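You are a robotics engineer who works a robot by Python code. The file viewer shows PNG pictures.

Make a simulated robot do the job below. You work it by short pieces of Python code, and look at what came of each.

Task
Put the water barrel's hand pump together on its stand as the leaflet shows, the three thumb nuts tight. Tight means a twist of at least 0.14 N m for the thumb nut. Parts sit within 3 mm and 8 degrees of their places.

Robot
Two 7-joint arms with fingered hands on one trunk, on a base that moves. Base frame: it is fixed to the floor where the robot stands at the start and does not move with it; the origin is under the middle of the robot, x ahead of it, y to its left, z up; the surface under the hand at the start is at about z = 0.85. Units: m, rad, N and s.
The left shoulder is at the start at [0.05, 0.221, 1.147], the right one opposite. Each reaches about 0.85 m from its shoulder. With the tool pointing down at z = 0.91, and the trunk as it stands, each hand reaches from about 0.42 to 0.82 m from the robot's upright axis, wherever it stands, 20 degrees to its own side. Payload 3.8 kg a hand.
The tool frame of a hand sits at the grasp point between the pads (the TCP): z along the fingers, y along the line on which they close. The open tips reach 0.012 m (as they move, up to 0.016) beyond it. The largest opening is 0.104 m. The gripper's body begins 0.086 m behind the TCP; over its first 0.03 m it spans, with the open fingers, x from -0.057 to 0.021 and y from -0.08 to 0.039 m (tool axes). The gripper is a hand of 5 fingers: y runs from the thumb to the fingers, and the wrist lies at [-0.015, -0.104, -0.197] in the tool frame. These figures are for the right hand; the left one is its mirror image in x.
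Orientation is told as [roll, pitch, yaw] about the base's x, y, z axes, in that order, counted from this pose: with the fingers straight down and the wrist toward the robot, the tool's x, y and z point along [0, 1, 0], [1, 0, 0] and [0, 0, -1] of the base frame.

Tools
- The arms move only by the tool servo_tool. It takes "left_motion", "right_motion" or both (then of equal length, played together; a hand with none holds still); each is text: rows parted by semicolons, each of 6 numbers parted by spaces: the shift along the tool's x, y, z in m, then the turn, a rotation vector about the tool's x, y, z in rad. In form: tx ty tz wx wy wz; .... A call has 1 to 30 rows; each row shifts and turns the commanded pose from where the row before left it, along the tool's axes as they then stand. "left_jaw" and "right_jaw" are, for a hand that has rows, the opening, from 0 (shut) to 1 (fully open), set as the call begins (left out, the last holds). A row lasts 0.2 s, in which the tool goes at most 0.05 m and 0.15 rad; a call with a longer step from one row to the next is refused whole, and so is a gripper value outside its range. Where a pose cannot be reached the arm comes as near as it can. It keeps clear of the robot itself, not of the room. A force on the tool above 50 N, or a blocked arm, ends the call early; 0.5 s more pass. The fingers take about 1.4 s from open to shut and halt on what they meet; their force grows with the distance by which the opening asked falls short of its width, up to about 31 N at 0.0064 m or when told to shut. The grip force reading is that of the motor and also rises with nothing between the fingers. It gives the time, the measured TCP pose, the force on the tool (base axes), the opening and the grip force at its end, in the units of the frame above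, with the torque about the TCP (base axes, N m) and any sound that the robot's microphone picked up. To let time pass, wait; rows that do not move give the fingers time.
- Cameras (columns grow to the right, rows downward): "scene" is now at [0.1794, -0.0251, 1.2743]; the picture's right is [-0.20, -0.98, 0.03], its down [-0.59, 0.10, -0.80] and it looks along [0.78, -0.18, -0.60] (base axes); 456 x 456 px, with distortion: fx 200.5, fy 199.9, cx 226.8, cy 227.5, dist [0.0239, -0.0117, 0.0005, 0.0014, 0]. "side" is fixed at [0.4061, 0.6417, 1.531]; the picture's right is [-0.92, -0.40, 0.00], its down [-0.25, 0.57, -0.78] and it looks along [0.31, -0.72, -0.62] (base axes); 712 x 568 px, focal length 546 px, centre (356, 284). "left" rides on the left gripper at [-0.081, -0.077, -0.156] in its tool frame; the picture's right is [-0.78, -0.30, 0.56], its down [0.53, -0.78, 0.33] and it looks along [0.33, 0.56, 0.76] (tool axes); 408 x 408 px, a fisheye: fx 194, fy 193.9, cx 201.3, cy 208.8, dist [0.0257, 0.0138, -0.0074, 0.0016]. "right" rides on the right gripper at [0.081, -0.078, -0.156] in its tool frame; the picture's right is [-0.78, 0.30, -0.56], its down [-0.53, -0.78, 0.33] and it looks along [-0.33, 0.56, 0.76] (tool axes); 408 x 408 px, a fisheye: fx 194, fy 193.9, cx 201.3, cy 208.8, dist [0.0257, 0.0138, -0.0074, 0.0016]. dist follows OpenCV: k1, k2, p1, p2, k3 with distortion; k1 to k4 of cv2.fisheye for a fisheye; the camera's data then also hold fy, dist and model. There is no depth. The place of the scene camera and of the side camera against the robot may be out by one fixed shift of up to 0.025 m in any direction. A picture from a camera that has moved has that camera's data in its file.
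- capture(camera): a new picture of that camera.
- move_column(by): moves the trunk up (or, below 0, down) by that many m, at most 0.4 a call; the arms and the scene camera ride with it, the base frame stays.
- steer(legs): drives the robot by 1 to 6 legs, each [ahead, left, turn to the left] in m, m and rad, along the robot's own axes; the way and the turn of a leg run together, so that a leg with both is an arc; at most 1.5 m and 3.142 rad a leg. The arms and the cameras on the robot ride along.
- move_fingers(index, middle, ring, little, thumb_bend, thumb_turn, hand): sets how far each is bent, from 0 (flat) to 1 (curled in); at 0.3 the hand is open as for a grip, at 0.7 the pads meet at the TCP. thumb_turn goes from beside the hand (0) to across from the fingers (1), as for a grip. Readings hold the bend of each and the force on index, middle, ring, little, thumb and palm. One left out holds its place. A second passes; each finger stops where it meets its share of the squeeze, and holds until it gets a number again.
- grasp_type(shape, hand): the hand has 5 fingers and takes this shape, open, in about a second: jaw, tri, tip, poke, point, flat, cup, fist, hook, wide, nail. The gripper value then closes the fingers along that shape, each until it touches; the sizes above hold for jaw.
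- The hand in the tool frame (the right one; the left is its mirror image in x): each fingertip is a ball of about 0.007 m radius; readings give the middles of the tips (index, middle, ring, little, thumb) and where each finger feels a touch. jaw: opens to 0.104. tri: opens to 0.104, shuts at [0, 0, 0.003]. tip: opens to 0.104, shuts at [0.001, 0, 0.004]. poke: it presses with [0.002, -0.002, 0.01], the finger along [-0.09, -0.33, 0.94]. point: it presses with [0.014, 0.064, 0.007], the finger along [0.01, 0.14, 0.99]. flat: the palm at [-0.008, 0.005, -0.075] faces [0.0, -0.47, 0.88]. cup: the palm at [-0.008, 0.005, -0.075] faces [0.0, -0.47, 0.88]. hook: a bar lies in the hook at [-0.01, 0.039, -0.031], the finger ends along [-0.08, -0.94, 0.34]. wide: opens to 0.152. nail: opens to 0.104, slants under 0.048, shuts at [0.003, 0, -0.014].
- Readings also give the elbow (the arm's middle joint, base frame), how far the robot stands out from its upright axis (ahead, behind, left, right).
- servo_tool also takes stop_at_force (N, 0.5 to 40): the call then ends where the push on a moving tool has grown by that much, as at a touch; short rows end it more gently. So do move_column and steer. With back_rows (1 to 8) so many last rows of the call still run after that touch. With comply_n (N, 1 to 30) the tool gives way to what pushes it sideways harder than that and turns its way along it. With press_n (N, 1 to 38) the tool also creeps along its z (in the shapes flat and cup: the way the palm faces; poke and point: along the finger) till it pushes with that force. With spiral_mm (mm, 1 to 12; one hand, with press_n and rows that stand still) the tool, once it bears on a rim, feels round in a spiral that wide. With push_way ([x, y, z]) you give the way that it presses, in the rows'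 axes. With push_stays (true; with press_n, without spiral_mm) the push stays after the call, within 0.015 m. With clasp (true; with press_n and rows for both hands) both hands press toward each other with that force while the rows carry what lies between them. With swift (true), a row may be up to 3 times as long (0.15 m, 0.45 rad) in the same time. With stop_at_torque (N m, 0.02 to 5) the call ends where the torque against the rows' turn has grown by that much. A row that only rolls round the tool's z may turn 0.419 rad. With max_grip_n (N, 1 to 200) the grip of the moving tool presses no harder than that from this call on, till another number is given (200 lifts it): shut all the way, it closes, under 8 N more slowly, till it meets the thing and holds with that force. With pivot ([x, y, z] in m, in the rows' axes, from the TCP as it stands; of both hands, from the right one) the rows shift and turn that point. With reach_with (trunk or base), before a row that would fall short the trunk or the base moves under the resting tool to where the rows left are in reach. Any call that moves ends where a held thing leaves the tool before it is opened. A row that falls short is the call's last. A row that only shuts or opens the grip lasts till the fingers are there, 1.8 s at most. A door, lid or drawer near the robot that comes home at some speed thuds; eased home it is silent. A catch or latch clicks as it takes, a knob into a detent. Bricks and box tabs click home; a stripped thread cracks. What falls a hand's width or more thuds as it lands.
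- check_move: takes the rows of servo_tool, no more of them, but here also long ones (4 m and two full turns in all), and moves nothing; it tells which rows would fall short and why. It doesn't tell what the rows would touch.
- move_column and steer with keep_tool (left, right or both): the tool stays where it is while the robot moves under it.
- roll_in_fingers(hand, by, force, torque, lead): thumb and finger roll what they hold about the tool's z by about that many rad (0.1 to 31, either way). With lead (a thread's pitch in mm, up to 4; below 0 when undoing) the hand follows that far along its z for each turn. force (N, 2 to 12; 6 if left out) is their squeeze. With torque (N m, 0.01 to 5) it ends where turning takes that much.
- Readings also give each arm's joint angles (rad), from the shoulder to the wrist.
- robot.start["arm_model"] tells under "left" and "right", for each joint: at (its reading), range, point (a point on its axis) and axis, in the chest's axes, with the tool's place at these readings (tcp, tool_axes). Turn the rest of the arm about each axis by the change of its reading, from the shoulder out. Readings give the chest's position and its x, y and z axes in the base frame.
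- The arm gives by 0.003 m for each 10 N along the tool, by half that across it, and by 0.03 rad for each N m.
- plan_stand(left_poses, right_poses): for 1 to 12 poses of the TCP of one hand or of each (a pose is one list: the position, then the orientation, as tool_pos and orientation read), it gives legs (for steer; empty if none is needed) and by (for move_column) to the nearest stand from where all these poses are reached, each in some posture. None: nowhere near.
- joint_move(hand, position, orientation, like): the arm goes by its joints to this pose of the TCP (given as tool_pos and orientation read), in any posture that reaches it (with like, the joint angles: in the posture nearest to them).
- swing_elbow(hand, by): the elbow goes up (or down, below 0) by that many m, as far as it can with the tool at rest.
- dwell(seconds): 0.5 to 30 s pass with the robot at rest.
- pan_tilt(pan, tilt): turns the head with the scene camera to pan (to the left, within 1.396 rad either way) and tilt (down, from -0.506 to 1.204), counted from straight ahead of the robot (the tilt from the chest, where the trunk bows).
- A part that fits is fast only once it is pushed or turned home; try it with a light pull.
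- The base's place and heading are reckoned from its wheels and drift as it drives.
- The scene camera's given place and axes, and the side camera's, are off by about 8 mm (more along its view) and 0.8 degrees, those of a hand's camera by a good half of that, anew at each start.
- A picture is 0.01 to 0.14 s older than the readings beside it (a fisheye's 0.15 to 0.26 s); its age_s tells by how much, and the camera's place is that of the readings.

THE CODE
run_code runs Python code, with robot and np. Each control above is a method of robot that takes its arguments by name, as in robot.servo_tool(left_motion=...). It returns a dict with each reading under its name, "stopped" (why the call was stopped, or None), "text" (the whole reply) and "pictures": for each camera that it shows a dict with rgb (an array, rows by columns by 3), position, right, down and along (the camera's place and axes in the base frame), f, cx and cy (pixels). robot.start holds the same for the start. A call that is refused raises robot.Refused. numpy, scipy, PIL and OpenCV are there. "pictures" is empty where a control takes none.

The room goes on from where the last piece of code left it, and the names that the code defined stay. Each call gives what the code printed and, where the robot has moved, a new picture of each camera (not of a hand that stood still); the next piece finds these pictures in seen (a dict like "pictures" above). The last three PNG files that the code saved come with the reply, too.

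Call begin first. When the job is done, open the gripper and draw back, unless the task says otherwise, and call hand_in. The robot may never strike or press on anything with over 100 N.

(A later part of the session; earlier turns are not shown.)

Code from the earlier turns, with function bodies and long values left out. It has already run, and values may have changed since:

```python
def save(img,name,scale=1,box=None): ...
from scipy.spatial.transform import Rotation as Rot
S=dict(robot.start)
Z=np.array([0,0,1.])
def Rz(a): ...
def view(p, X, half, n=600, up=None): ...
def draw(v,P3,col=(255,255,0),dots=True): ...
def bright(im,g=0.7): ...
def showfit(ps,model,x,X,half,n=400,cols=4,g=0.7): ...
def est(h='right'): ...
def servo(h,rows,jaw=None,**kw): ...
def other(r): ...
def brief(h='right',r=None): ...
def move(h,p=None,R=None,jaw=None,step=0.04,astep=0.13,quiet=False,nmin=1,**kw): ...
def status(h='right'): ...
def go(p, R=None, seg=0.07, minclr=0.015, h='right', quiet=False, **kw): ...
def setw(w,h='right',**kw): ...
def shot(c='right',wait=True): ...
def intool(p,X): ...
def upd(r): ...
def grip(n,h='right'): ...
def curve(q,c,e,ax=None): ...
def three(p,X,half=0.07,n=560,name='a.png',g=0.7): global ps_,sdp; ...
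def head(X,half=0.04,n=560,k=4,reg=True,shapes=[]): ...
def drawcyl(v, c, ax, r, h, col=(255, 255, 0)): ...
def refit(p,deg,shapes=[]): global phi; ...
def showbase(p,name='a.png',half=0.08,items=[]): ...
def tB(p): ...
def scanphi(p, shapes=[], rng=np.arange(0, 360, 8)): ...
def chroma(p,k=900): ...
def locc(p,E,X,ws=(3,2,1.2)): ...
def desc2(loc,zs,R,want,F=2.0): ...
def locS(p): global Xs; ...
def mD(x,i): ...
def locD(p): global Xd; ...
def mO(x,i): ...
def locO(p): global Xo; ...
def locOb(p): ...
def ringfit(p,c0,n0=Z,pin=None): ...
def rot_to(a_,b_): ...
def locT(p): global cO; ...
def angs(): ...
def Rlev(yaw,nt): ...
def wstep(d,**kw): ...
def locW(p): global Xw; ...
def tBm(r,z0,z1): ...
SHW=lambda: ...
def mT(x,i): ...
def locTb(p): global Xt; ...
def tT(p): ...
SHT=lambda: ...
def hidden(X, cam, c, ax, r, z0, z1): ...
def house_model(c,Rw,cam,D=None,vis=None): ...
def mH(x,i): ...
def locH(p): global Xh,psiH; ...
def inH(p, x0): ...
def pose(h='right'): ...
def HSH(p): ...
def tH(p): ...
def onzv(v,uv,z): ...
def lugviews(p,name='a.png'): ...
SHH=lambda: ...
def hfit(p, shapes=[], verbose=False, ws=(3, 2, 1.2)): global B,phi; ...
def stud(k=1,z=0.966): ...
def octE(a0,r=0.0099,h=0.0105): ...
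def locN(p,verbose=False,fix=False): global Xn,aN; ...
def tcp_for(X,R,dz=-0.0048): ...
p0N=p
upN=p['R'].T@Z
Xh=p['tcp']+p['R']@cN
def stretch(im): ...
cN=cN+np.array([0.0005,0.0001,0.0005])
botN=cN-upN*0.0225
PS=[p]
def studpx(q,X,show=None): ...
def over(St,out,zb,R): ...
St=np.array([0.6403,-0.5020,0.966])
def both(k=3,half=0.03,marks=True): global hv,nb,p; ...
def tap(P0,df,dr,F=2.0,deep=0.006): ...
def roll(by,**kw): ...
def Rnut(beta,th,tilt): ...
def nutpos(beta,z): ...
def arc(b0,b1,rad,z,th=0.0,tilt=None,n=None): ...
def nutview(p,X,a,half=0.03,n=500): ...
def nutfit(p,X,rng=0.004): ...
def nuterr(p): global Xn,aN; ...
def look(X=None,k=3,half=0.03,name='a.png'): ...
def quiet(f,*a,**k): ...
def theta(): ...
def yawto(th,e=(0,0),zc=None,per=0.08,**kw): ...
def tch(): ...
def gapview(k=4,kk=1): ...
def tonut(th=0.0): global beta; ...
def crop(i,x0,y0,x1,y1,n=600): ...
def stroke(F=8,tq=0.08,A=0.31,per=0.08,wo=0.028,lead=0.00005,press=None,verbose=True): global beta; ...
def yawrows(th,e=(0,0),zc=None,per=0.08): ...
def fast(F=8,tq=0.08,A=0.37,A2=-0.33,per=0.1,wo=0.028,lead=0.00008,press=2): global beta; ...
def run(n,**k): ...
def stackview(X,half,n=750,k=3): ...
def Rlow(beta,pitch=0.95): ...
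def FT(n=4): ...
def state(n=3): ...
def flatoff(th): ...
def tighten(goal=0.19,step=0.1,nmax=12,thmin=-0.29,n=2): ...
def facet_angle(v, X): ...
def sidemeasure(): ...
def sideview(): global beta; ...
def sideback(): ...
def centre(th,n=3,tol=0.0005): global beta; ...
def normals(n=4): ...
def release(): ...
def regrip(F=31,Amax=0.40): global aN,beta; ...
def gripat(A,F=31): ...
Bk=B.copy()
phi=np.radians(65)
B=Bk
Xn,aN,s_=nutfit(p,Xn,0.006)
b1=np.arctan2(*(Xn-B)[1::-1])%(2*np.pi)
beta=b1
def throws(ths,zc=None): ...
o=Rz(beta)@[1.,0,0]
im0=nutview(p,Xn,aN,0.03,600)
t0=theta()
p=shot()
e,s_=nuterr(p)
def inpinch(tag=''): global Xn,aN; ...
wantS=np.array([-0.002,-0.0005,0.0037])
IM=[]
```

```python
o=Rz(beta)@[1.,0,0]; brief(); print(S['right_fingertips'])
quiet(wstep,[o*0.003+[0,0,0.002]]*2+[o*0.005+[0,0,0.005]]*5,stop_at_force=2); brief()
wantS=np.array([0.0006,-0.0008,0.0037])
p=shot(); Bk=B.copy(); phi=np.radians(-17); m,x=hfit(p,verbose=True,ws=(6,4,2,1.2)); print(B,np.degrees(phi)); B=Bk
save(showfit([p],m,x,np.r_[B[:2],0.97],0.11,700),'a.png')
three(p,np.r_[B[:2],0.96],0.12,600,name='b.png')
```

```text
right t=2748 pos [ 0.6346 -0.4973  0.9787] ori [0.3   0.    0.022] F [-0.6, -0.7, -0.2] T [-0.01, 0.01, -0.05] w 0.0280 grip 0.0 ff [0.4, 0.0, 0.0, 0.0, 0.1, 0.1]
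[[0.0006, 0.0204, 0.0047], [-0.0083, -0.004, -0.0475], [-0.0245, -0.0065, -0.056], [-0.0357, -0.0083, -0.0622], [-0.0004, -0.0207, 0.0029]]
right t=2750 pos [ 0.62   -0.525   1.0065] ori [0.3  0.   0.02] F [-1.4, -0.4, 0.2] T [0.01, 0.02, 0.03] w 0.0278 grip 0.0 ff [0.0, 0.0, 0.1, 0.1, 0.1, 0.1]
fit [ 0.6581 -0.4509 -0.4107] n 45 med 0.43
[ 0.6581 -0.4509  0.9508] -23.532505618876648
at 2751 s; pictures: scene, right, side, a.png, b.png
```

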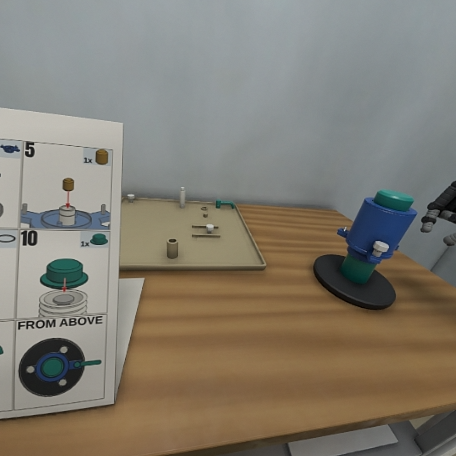

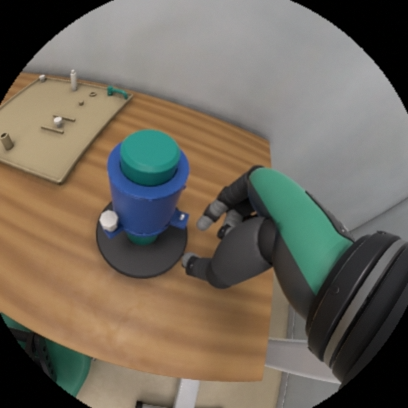

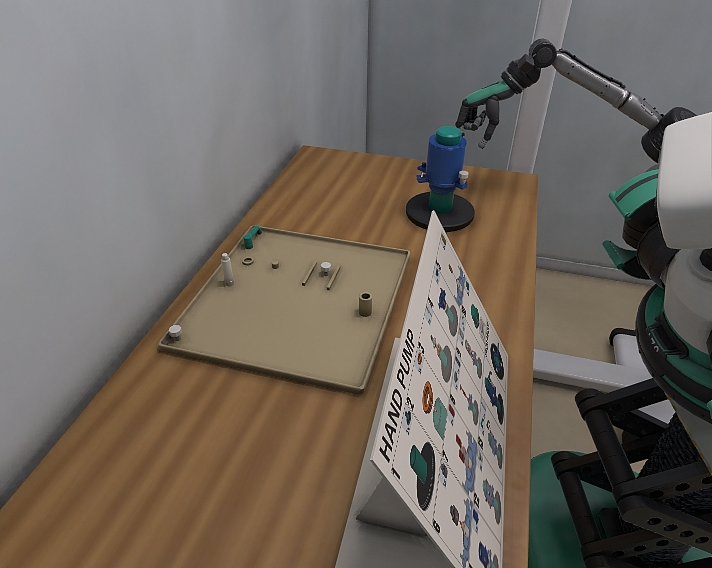

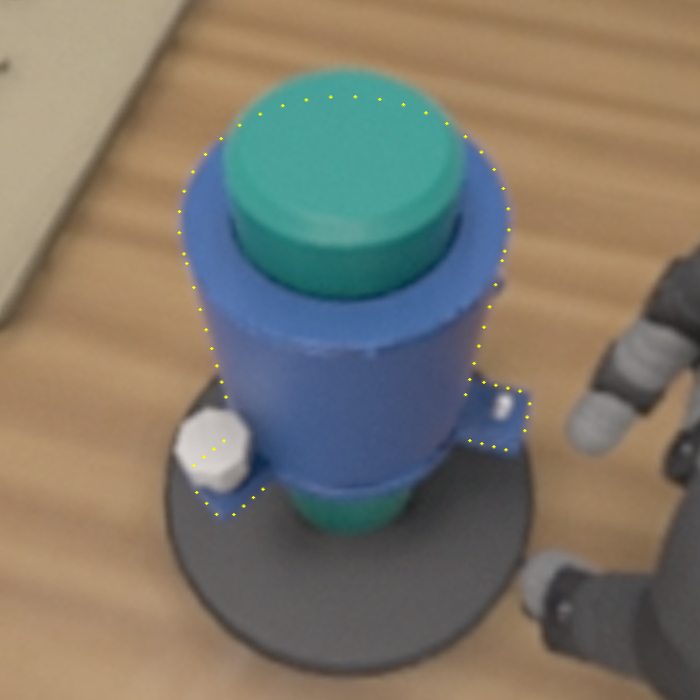

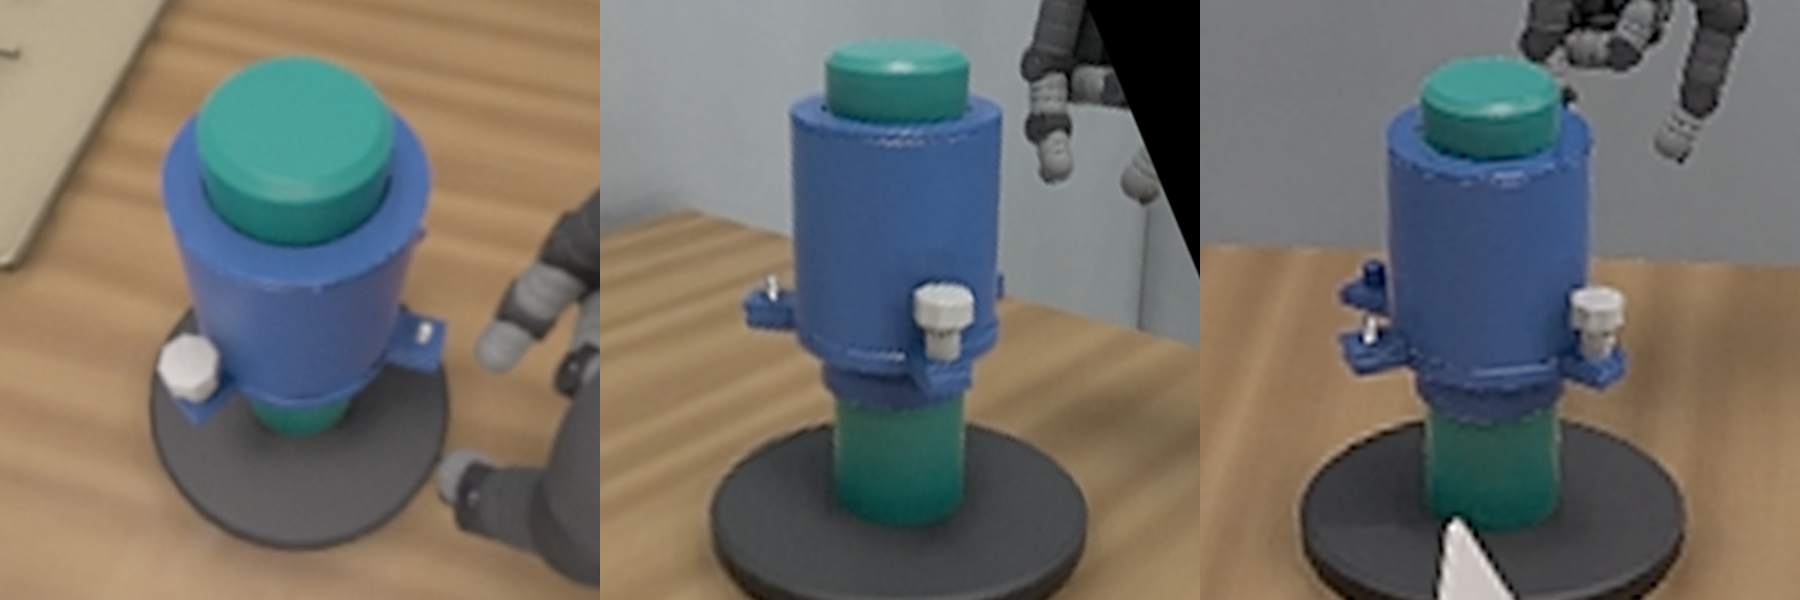

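```python
pp,RR=est(); go([pp[0],pp[1],1.125],RR)
other(robot.swing_elbow(hand='right',by=0.04)); status()
go([0.70,-0.30,1.125],Rlev(0.2,np.array([np.sin(0.3),0,-np.cos(0.3)]))); status()
go([0.79,-0.135,1.0],Rlev(0.2,np.array([np.sin(0.3),0,-np.cos(0.3)]))); status()
go([0.79,-0.135,0.94],Rlev(0.2,np.array([np.sin(0.3),0,-np.cos(0.3)]))); status()
p=shot(); Xn=np.array([0.803,-0.121,0.8815]); Xn,aN,s_=nutfit(p,Xn,0.008); print(Xn,aN,s_)
save(np.hstack([nutview(p,Xn,aN,0.05,700),bright(view(shot('side',False),Xn,0.06,700)['rgb'])]),'a.png')
```

```text
at [ 0.6205 -0.5236  1.125 ] [0.3   0.001 0.019] clr ('pole', 15, 0.091) q [1.438, 1.916, -0.349, 1.543, 1.874, -1.665, 0.344]
right q [1.286, 2.089, -0.386, 1.548, 2.061, -1.508, 0.279] elbow uv [ 0.163 -0.641] z 1.11 clr ('pole', 15, 0.093) chest z 1.0228
at [ 0.699  -0.2999  1.1254] [ 0.302 -0.005  0.204] clr ('pole', 15, 0.144) q [0.419, 2.178, 0.297, 1.585, 2.206, -1.196, 0.497]
right q [0.419, 2.178, 0.297, 1.585, 2.206, -1.196, 0.497] elbow uv [ 0.259 -0.59 ] z 1.186 clr ('core', 16, 0.163) chest z 1.0225
at [ 0.7886 -0.136   0.999 ] [0.305 0.    0.204] clr ('core', 10, 0.114) q [-0.286, 2.395, 0.648, 1.459, 2.058, -0.834, 0.75]
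right q [-0.286, 2.395, 0.648, 1.459, 2.058, -0.834, 0.75] elbow uv [ 0.382 -0.506] z 1.181 clr ('core', 10, 0.114) chest z 1.0205
at [ 0.7896 -0.1342  0.9414] [0.298 0.002 0.198] clr ('core', 10, 0.089) q [-0.335, 2.386, 0.583, 1.541, 1.97, -0.707, 0.838]
right q [-0.335, 2.386, 0.583, 1.541, 1.97, -0.707, 0.838] elbow uv [ 0.39  -0.507] z 1.171 clr ('core', 10, 0.089) chest z 1.0204
[ 0.7954 -0.1274  0.8815] 0.7219164915452053 6.278084198982247
at 2764 s; pictures: scene, right, side, a.png
```

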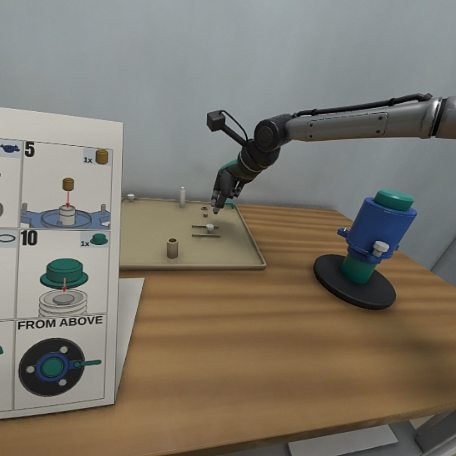

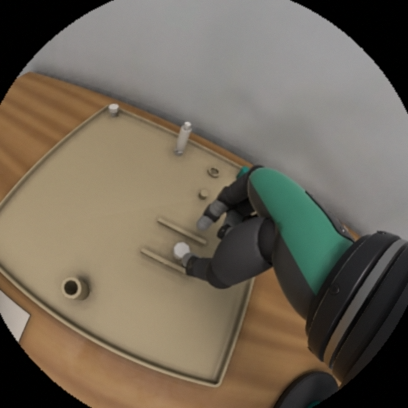

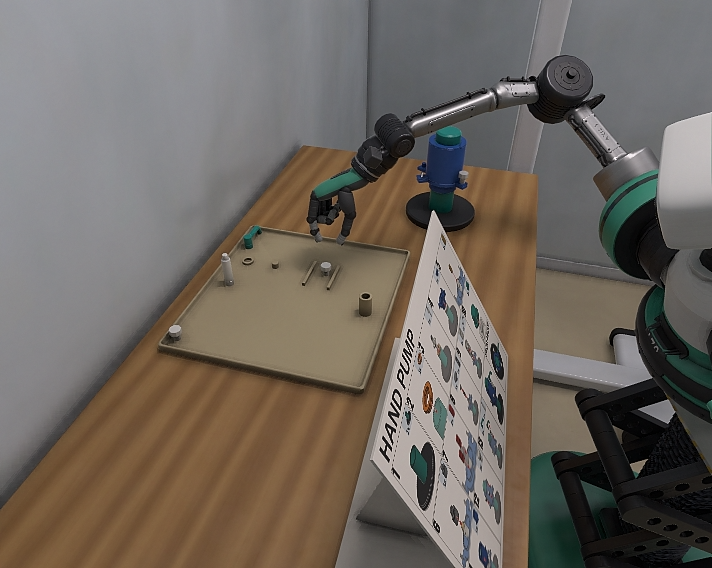

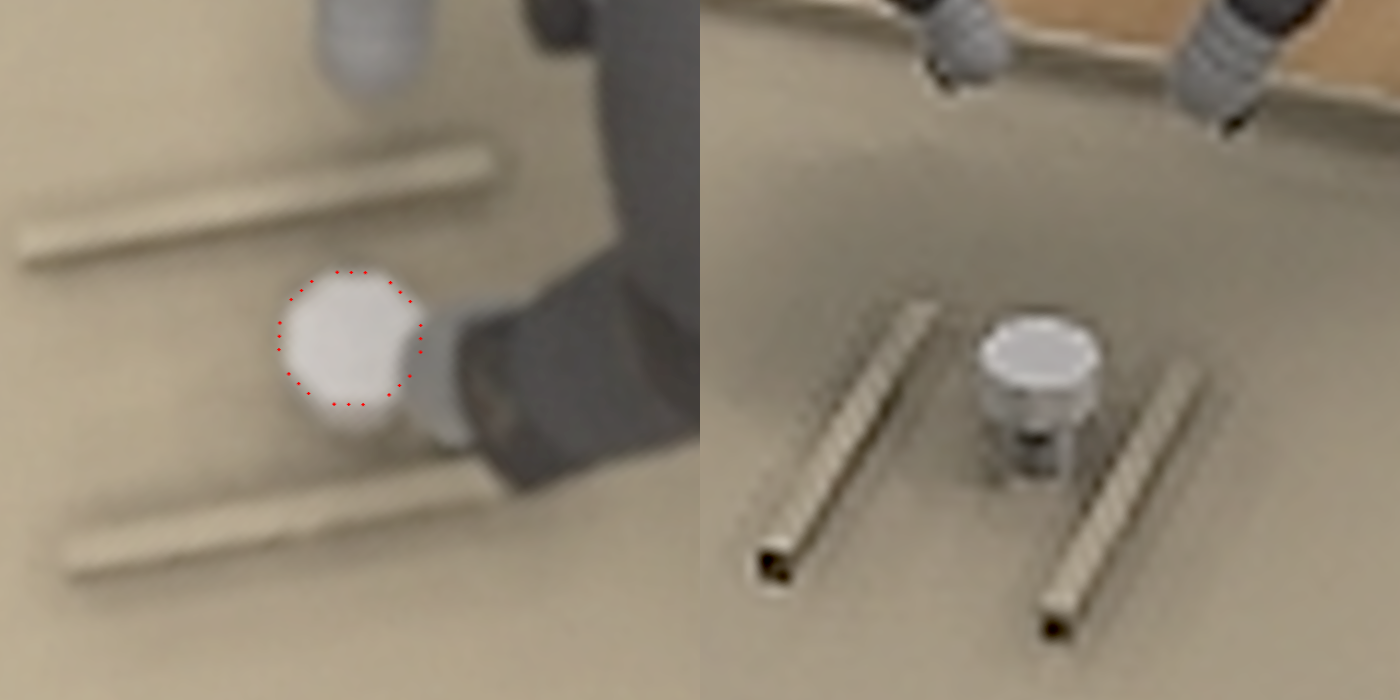

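```python
Xn[2]=0.8805; nT=np.array([np.sin(0.3),0,-np.cos(0.3)])
go([0.775,-0.20,0.892],Rlev(0.2,nT)); status()
X_,a_,s_=nutfit(shot(),Xn,0.005); v=stackview(X_-[0,0,0.012],0.025); a3=facet_angle(v,X_); print(X_,a_,s_,a3)
for k in range(8):
    c=a3+np.pi/8+k*np.pi/4; draw(v,[X_+[0.0107*np.cos(c),0.0107*np.sin(c),0]],(255,0,0))
save(v,'a.png')
```

```text
at [ 0.7754 -0.1989  0.8915] [0.301 0.001 0.204] clr ('core', 11, 0.031) q [-0.246, 2.18, 0.442, 1.705, 1.836, -0.635, 0.812]
right q [-0.246, 2.18, 0.442, 1.705, 1.836, -0.635, 0.812] elbow uv [ 0.365 -0.559] z 1.144 clr ('core', 11, 0.031) chest z 1.0204
elev 58.228438444210326
[ 0.7958 -0.128   0.8805] 0.710445806222308 7.841160757169904 0.035
at 2769 s; pictures: scene, right, side, a.png
```

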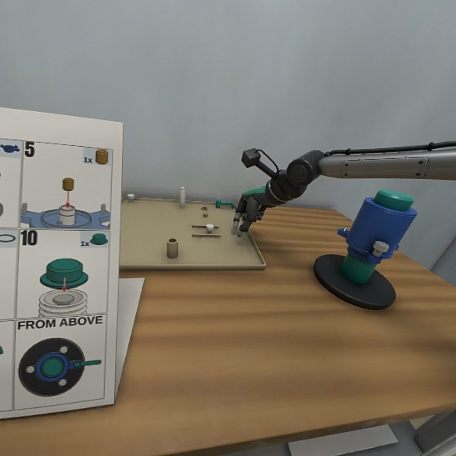

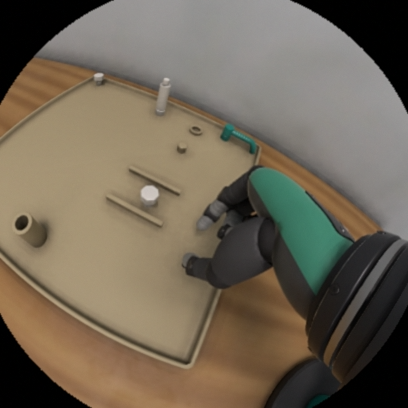

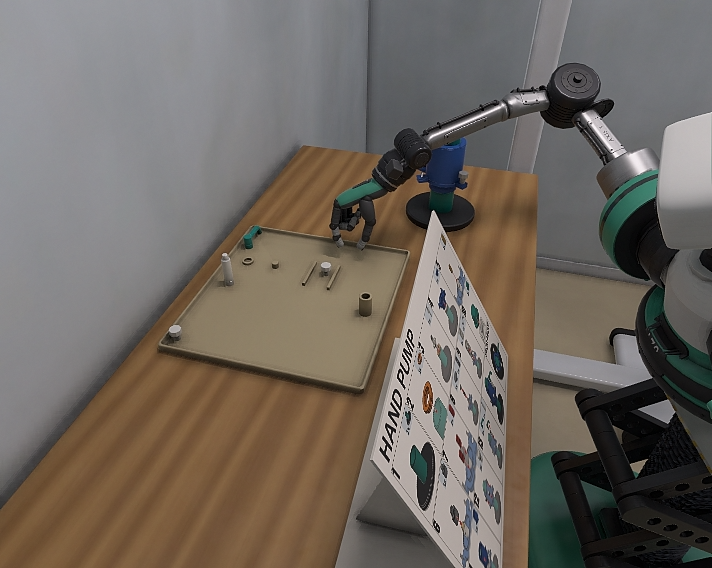

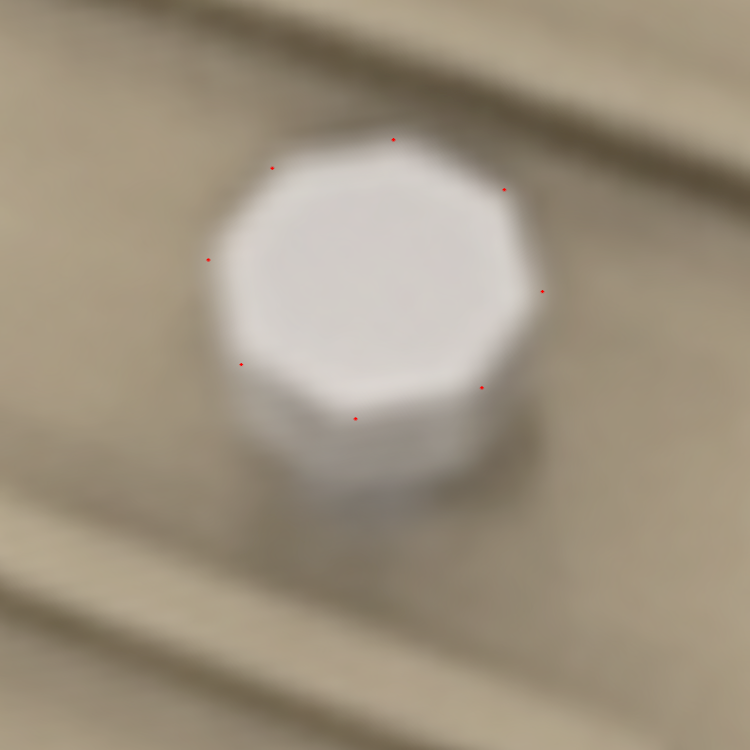

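```python
wantP=np.array([0.0009,-0.001,0.0037])
def picknut(yaw,R=None):
    global Xn,aN,cN,upN,botN,p0N
    R_=Rlev(yaw,nT) if R is None else R
    quiet(setw,0.032)
    go(Xn+[0,0,0.025]-R_@wantP,R_)
    for dz in (0.012,0.003,-0.0048):
        p=shot(); Xn,aN,s_=nutfit(p,Xn,0.003); print(Xn,'%.2f %.1f'%(aN,s_))
        if s_<3: raise RuntimeError('not seen')
        r=move('right',Xn+[0,0,dz]-R_@wantP,R_,step=0.004,quiet=True,stop_at_force=2)
        if r['stopped']: raise RuntimeError('touch')
    quiet(setw,0.026)
    for i in range(3):
        p=shot(); Xn,aN,s_=nutfit(p,Xn,0.003); e=Xn+[0,0,-0.0048]-(p['tcp']+p['R']@wantP); print('err',np.round(e*1e3,1))
        if np.hypot(*e[:2])<0.0006 and abs(e[2])<0.0008: break
        quiet(wstep,[e*0.4]*2,stop_at_force=2)
    p0N=p; cN=intool(p,Xn); upN=p['R'].T@Z; status()
    save(np.hstack([nutview(p,Xn,aN,0.035,600),bright(view(shot('side',False),Xn,0.05,600)['rgb'])]),'a.png')
go([0.785,-0.16,0.915],Rlev(0.1,nT))
picknut(0.0)
```

```text
at [ 0.7848 -0.1601  0.9152] [0.302 0.004 0.096] clr ('core', 11, 0.076) q [-0.272, 2.349, 0.473, 1.653, 1.833, -0.654, 1.038]
at [ 0.7961 -0.1288  0.9092] [ 0.3   -0.002  0.002] clr ('core', 10, 0.089) q [-0.398, 2.412, 0.599, 1.592, 1.691, -0.719, 1.258]
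[ 0.7953 -0.1281  0.8805] 0.68 6.0
[ 0.7954 -0.1283  0.8805] 0.73 6.2
[ 0.795  -0.1289  0.8805] 0.72 6.3
err [1.  0.5 0.1]
err [-0.3  0.4  0.4]
right q [-0.471, 2.374, 0.63, 1.616, 1.578, -0.7, 1.326] elbow uv [ 0.409 -0.504] z 1.148 clr ('core', 9, 0.073) chest z 1.021
at 2779 s; pictures: scene, right, side, a.png
```

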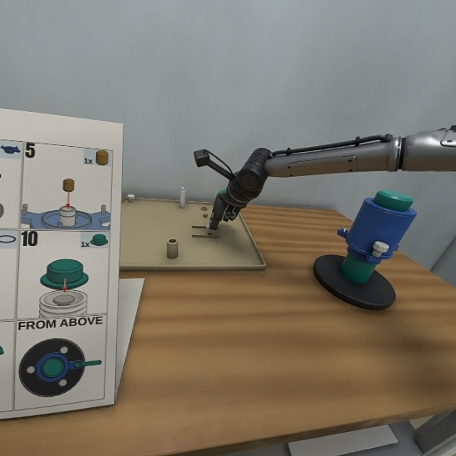

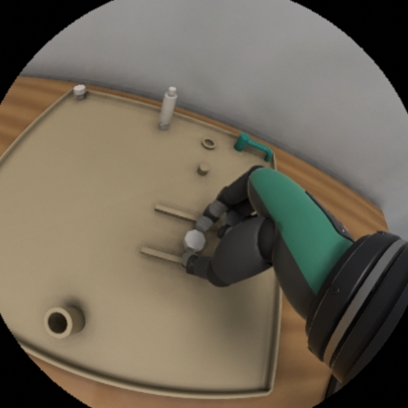

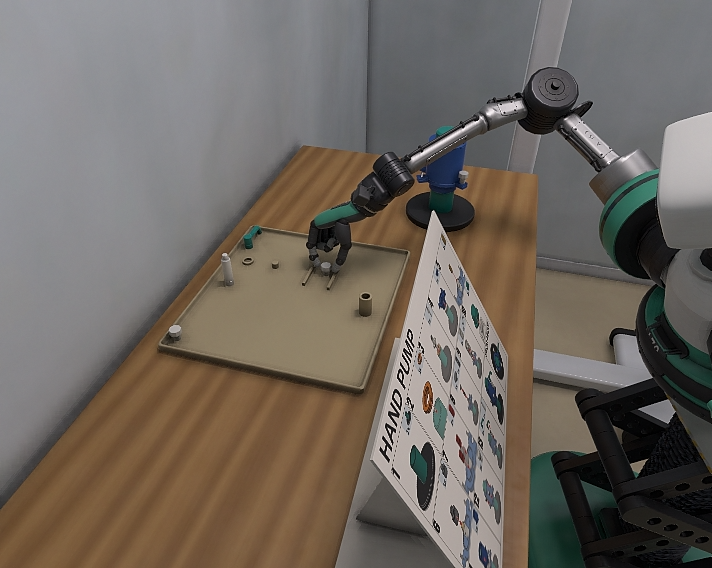

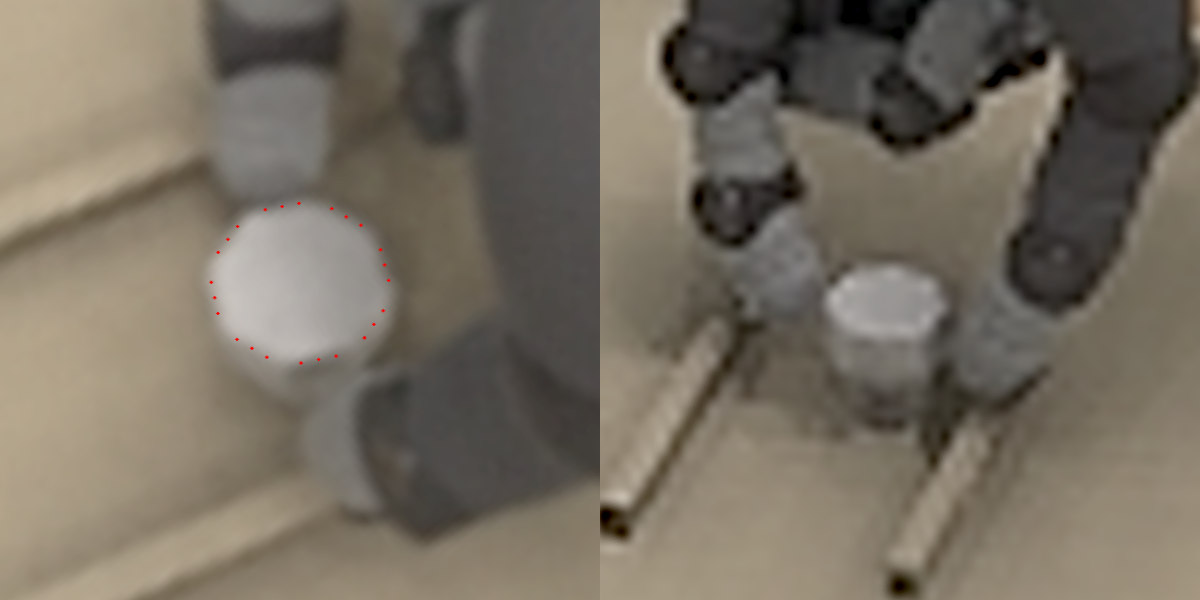

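```python
def liftnut():
    global p,Xh
    grip(5); grip(7)
    wstep([[0,0,0.004]]*3+[[0,0,0.008]]*4); upd(robot.dwell(seconds=0.5)); brief(); print(S.get('right_touch'))
    p=shot(); Xh=p['tcp']+p['R']@cN
    v=view(p,Xh-[0,0,0.008],0.025,600); v['rgb']=bright(v['rgb']); drawcyl(v,Xh-[0,0,0.013],Z,0.006,0.012)
    for e in octE(aN): draw(v,curve(v,Xh,e,Z)[0],(255,0,0))
    sd=shot('side',False); sc=shot('scene',False)
    save(np.hstack([v['rgb'],bright(view(sd,Xh,0.04,600)['rgb']),bright(view(sc,Xh,0.04,600)['rgb'])]),'a.png')
    X_,a_,s_=nutfit(p,Xh,0.002); print('top in tool',intool(p,X_),'was',cN,s_); return X_
X_=liftnut()
```

```text
grip w 0.0119 [5.6, 0.0, 0.1, 0.0, 5.7, 0.0] F [0.0, 0.5, -0.1] touch [[0.0013, 0.0111, 0.0043], None, None, None, [0.0007, -0.0102, 0.0036]] tips [[0.0001, 0.0152, 0.004], [-0.0074, -0.0028, -0.0553], [-0.0001, -0.0148, 0.0037]]
grip w 0.0118 [7.0, 0.1, 0.0, 0.1, 7.3, 0.1] F [0.0, 0.9, 1.0] touch [[0.0029, 0.0118, 0.0047], None, None, None, [0.0013, -0.0081, 0.0048]] tips [[0.0005, 0.0154, 0.0036], [-0.0078, -0.0019, -0.0582], [0.0, -0.0156, 0.0022]]
right t=2784 pos [ 0.7968 -0.1308  0.9221] ori [ 0.3   -0.002  0.002] F [-0.2, -0.1, -0.5] T [-0.01, 0.01, 0.0] w 0.0118 grip 7.5 ff [6.8, 0.0, 0.0, 0.0, 6.9, 0.0]
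[[0.0017, 0.0105, 0.0047], None, None, None, [0.0007, -0.0087, 0.004]]
top in tool [ 0.004   0.0008 -0.0008] was [ 0.0028 -0.0012 -0.0012] 5.6619797495741295
at 2784 s; pictures: scene, right, side, a.png
```

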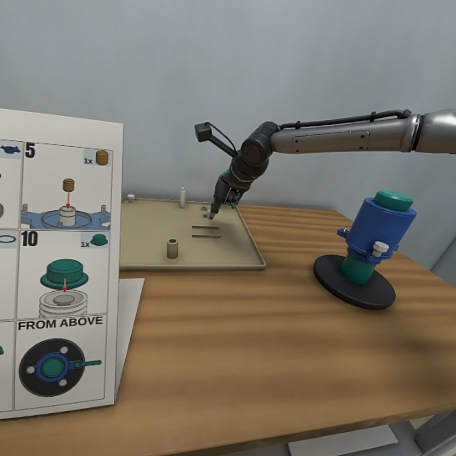

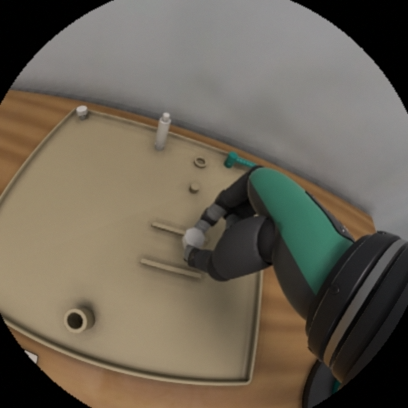

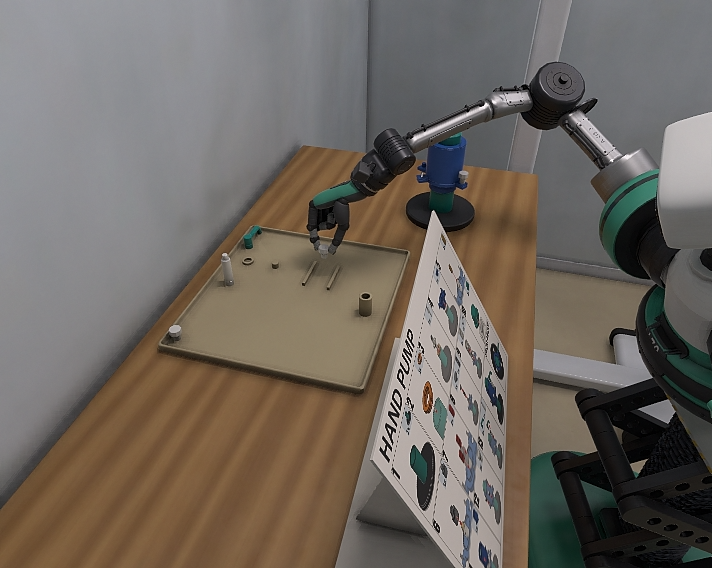

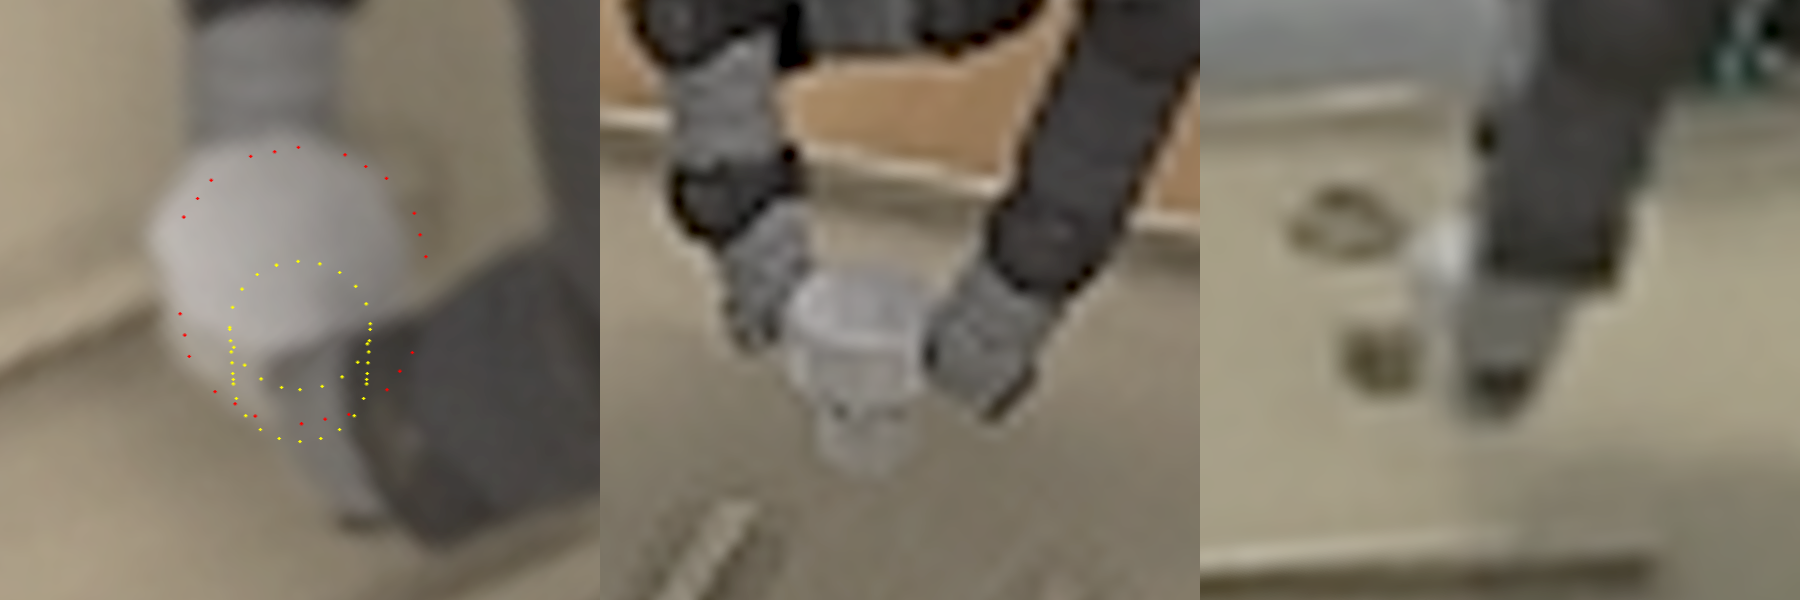

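```python
cN=intool(p,X_); botN=cN-upN*0.0245
pp,RR=est(); go([0.77,-0.15,1.03],RR); go([0.70,-0.30,1.125],RR)
beta=phi+np.radians(300); beta%=2*np.pi; RS=Rnut(beta,0.0,0.3); outS=Rz(beta)@[1.,0,0]
T1=np.r_[(stud(2)+outS*0.022)[:2],1.125]
go([0.675,-0.40,1.125],RS); p=shot(); Xh=p['tcp']+p['R']@cN
hv=head(Xh-[0,0,0.012],0.025,600,k=3,reg=False); sd=view(shot('side',False),Xh-[0,0,0.012],0.035,600)
for w in(hv,sd): w['rgb']=bright(w['rgb']); w['rgb'][::8,300]=(255,255,0)
save(np.hstack([hv['rgb'],sd['rgb']]),'a.png'); print(hv['right'],sd['right'],p['R'][:,0],p['R'][:,1])
```

```text
at [ 0.7701 -0.1493  1.0301] [ 0.301 -0.003  0.003] clr ('core', 10, 0.106) q [-0.232, 2.334, 0.752, 1.559, 1.813, -1.014, 1.096]
at [ 0.7014 -0.3012  1.1266] [ 0.295  0.007 -0.007] clr ('core', 10, 0.137) q [0.187, 1.997, 0.721, 1.632, 1.819, -1.419, 0.85]
at [ 0.6742 -0.4009  1.1249] [0.302 0.001 0.114] clr ('pole', 6, 0.142) q [0.391, 1.721, 0.721, 1.6, 1.747, -1.648, 0.55]
[-0.5939 -0.8046  0.    ] [-0.9664 -0.2569  0.    ] [-0.1078  0.9489  0.2967] [ 0.9936  0.1134 -0.0016]
at 2797 s; pictures: scene, right, side, a.png
```

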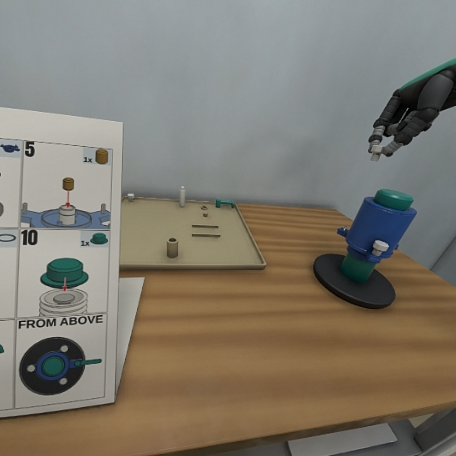

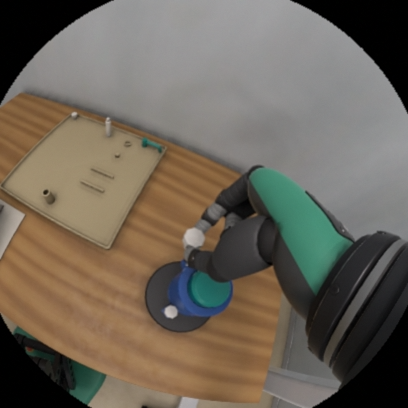

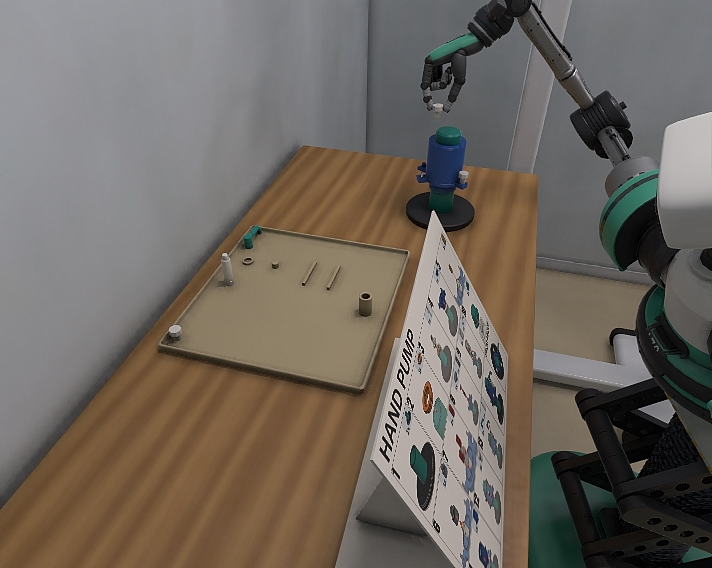

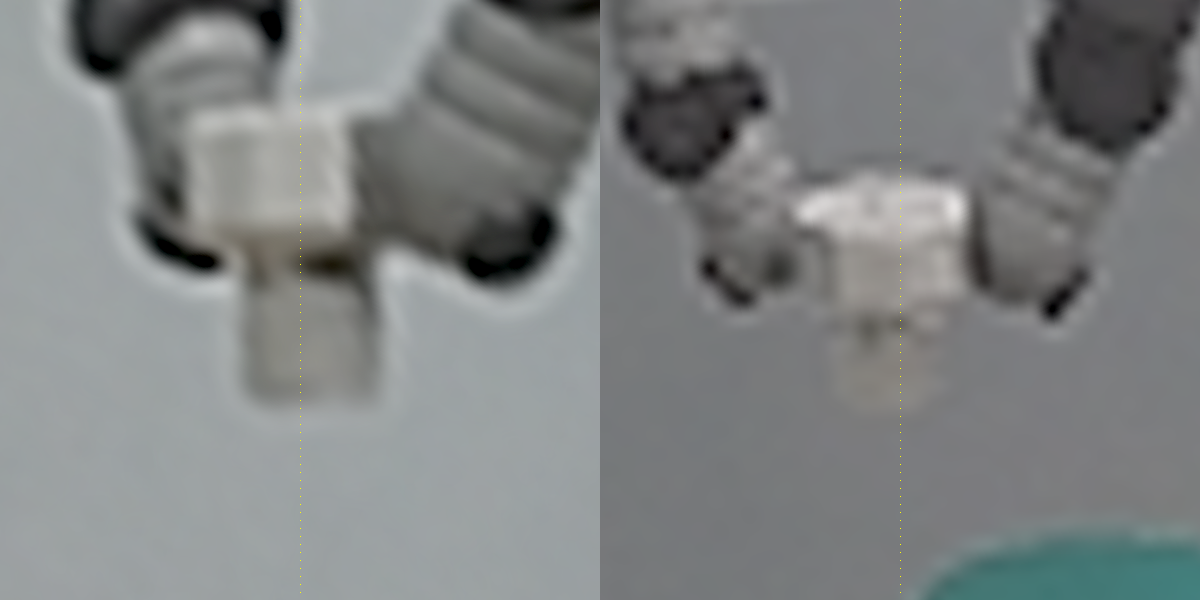

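```python
botN=cN-upN*0.0245+p['R'].T@np.array([-0.00035,-0.0006,0])
def approach(k,zs=(1.07,1.03,1.0),out=0.02):
    global p,St,PS
    T1=np.r_[(stud(k)+outS*out)[:2],1.125]; go(T1,RS); PS=[]; ims=[]
    for z in zs:
        r=move('right',np.r_[T1[:2],z],RS,step=0.01,stop_at_force=2,quiet=True)
        if r['stopped']: raise RuntimeError('touch')
        p=shot(); m,x=hfit(p); St=studpx(p,stud(k,0.9645)); PS.append((p,St)); print(B,'%.1f'%np.degrees(phi),stud(k),St)
        w=view(p,St,0.025,500); w['rgb']=bright(w['rgb']); drawcyl(w,St,Z,0.0025,0.0105); ims.append(w['rgb'])
    status(); save(np.hstack(ims),'a.png')
approach(2)
```

```text
at [ 0.6649 -0.5223  1.1245] [0.303 0.002 0.115] clr ('pole', 15, 0.089) q [0.522, 1.616, 0.763, 1.356, 1.606, -1.848, 0.241]
[ 0.658  -0.4525  0.9508] -24.9 [ 0.6626 -0.5035  0.966 ] [ 0.6622 -0.5041  0.9645]
[ 0.6583 -0.4514  0.9508] -24.5 [ 0.6632 -0.5024  0.966 ] [ 0.6625 -0.5031  0.9645]
[ 0.6585 -0.4514  0.9508] -24.6 [ 0.6633 -0.5024  0.966 ] [ 0.6629 -0.503   0.9645]
right q [0.36, 1.185, 0.986, 1.658, 1.332, -1.885, 0.185] elbow uv [ 0.281 -0.632] z 0.924 clr ('table', 6, 0.047) chest z 1.0225
at 2807 s; pictures: scene, right, side, a.png
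```

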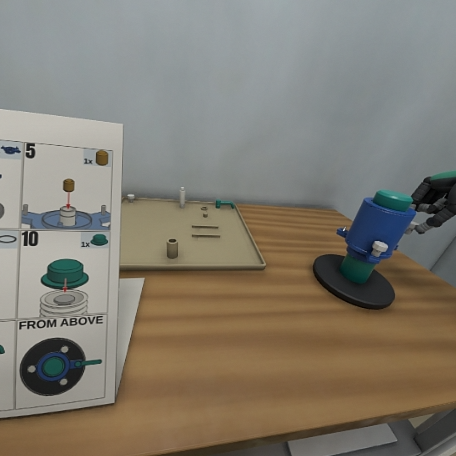

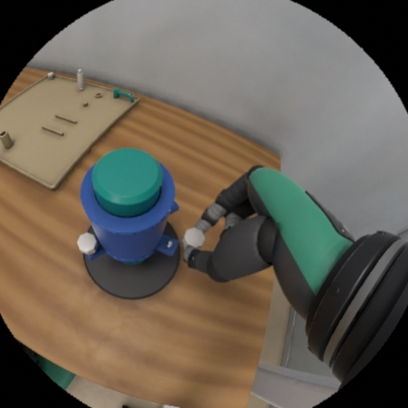

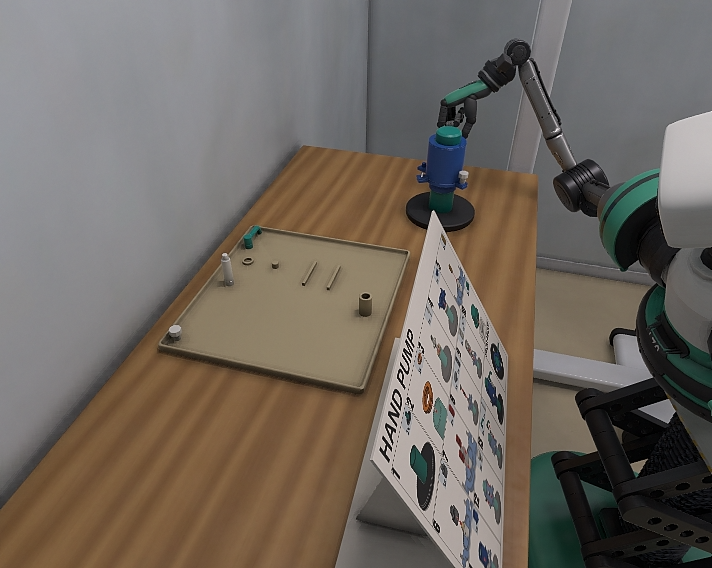

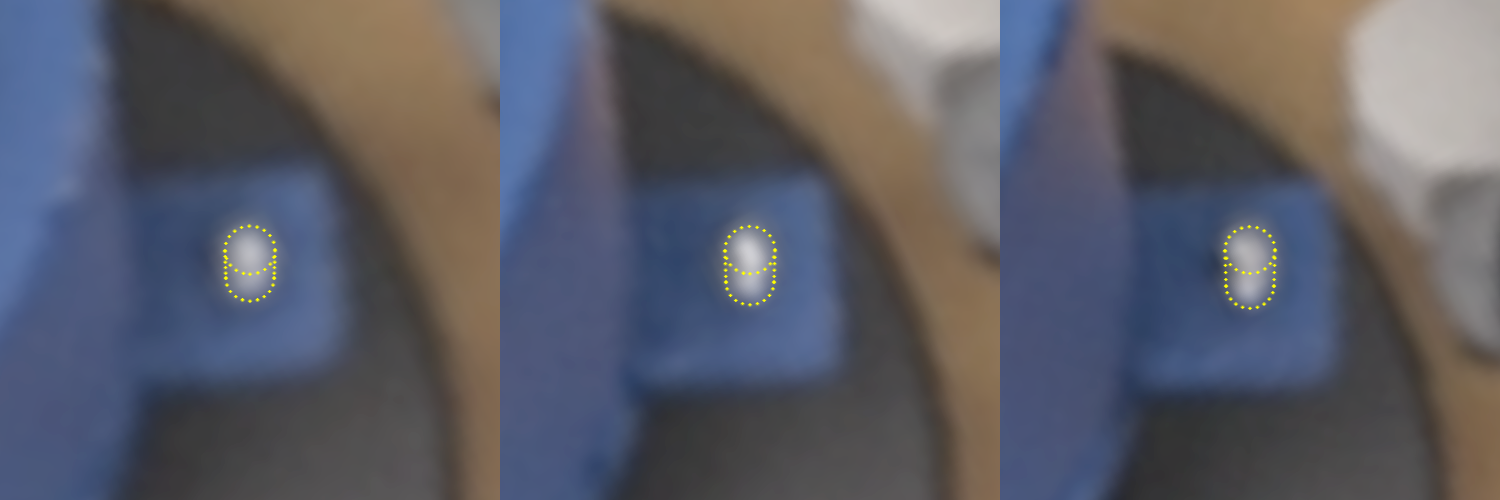

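```python
for i in range(3):
    other(robot.swing_elbow(hand='right',by=0.05)); status()
def near(k,out,zb):
    global p,St,cN,botN
    move('right',over(St,out,zb,RS),RS,step=0.003,stop_at_force=1.5,quiet=True)
    p=shot(); Xh=p['tcp']+p['R']@cN; X_,a_,s_=nutfit(p,Xh,0.002); d=intool(p,X_)-cN; print('nut top moved in hand',np.round(d*1e3,1),'s %.1f'%s_)
    St2=studpx(p,St); nb=p['tcp']+p['R']@botN; print('stud',St2,'nut bottom',nb,'diff',np.round((St2-nb)*1e3,1),'rad/tang',np.round(np.array([(St2-nb)@outS,(St2-nb)@np.cross(Z,outS)])*1e3,1))
    w=view(p,St2+[0,0,0.01],0.03,700); w['rgb']=bright(w['rgb']); drawcyl(w,St2,Z,0.0025,0.0105); drawcyl(w,nb+[0,0,0.012],Z,0.006,0.012,(255,0,0))
    for e in octE(a_,h=0): draw(w,curve(w,Xh,e,Z)[0],(255,0,0))
    save(w,'a.png'); return St2
p=shot(); St=studpx(p,St); print(St)
St=near(2,0.011,0.969)
```

```text
right q [-0.417, 1.274, 1.497, 1.663, 1.58, -1.642, 0.222] elbow uv [ 0.228 -0.653] z 0.968 clr ('pole', 15, 0.086) chest z 1.0243
right q [-1.138, 1.232, 2.011, 1.662, 1.789, -1.447, 0.199] elbow uv [ 0.192 -0.66 ] z 1.015 clr ('pole', 15, 0.085) chest z 1.0226
   >> right hand out of reach, approached as far as the arm can: row 1
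right q [-1.138, 1.232, 2.011, 1.662, 1.789, -1.447, 0.199] elbow uv [ 0.193 -0.66 ] z 1.015 clr ('pole', 15, 0.085) chest z 1.0225
[ 0.6626 -0.504   0.9645]
nut top moved in hand [0.1 0.  0. ] s 6.9
stud [ 0.6629 -0.5041  0.9645] nut bottom [ 0.6634 -0.5142  0.969 ] diff [-0.5 10.1 -4.5] rad/tang [-10.1   0.6]
at 2813 s; pictures: scene, right, side, a.png
```

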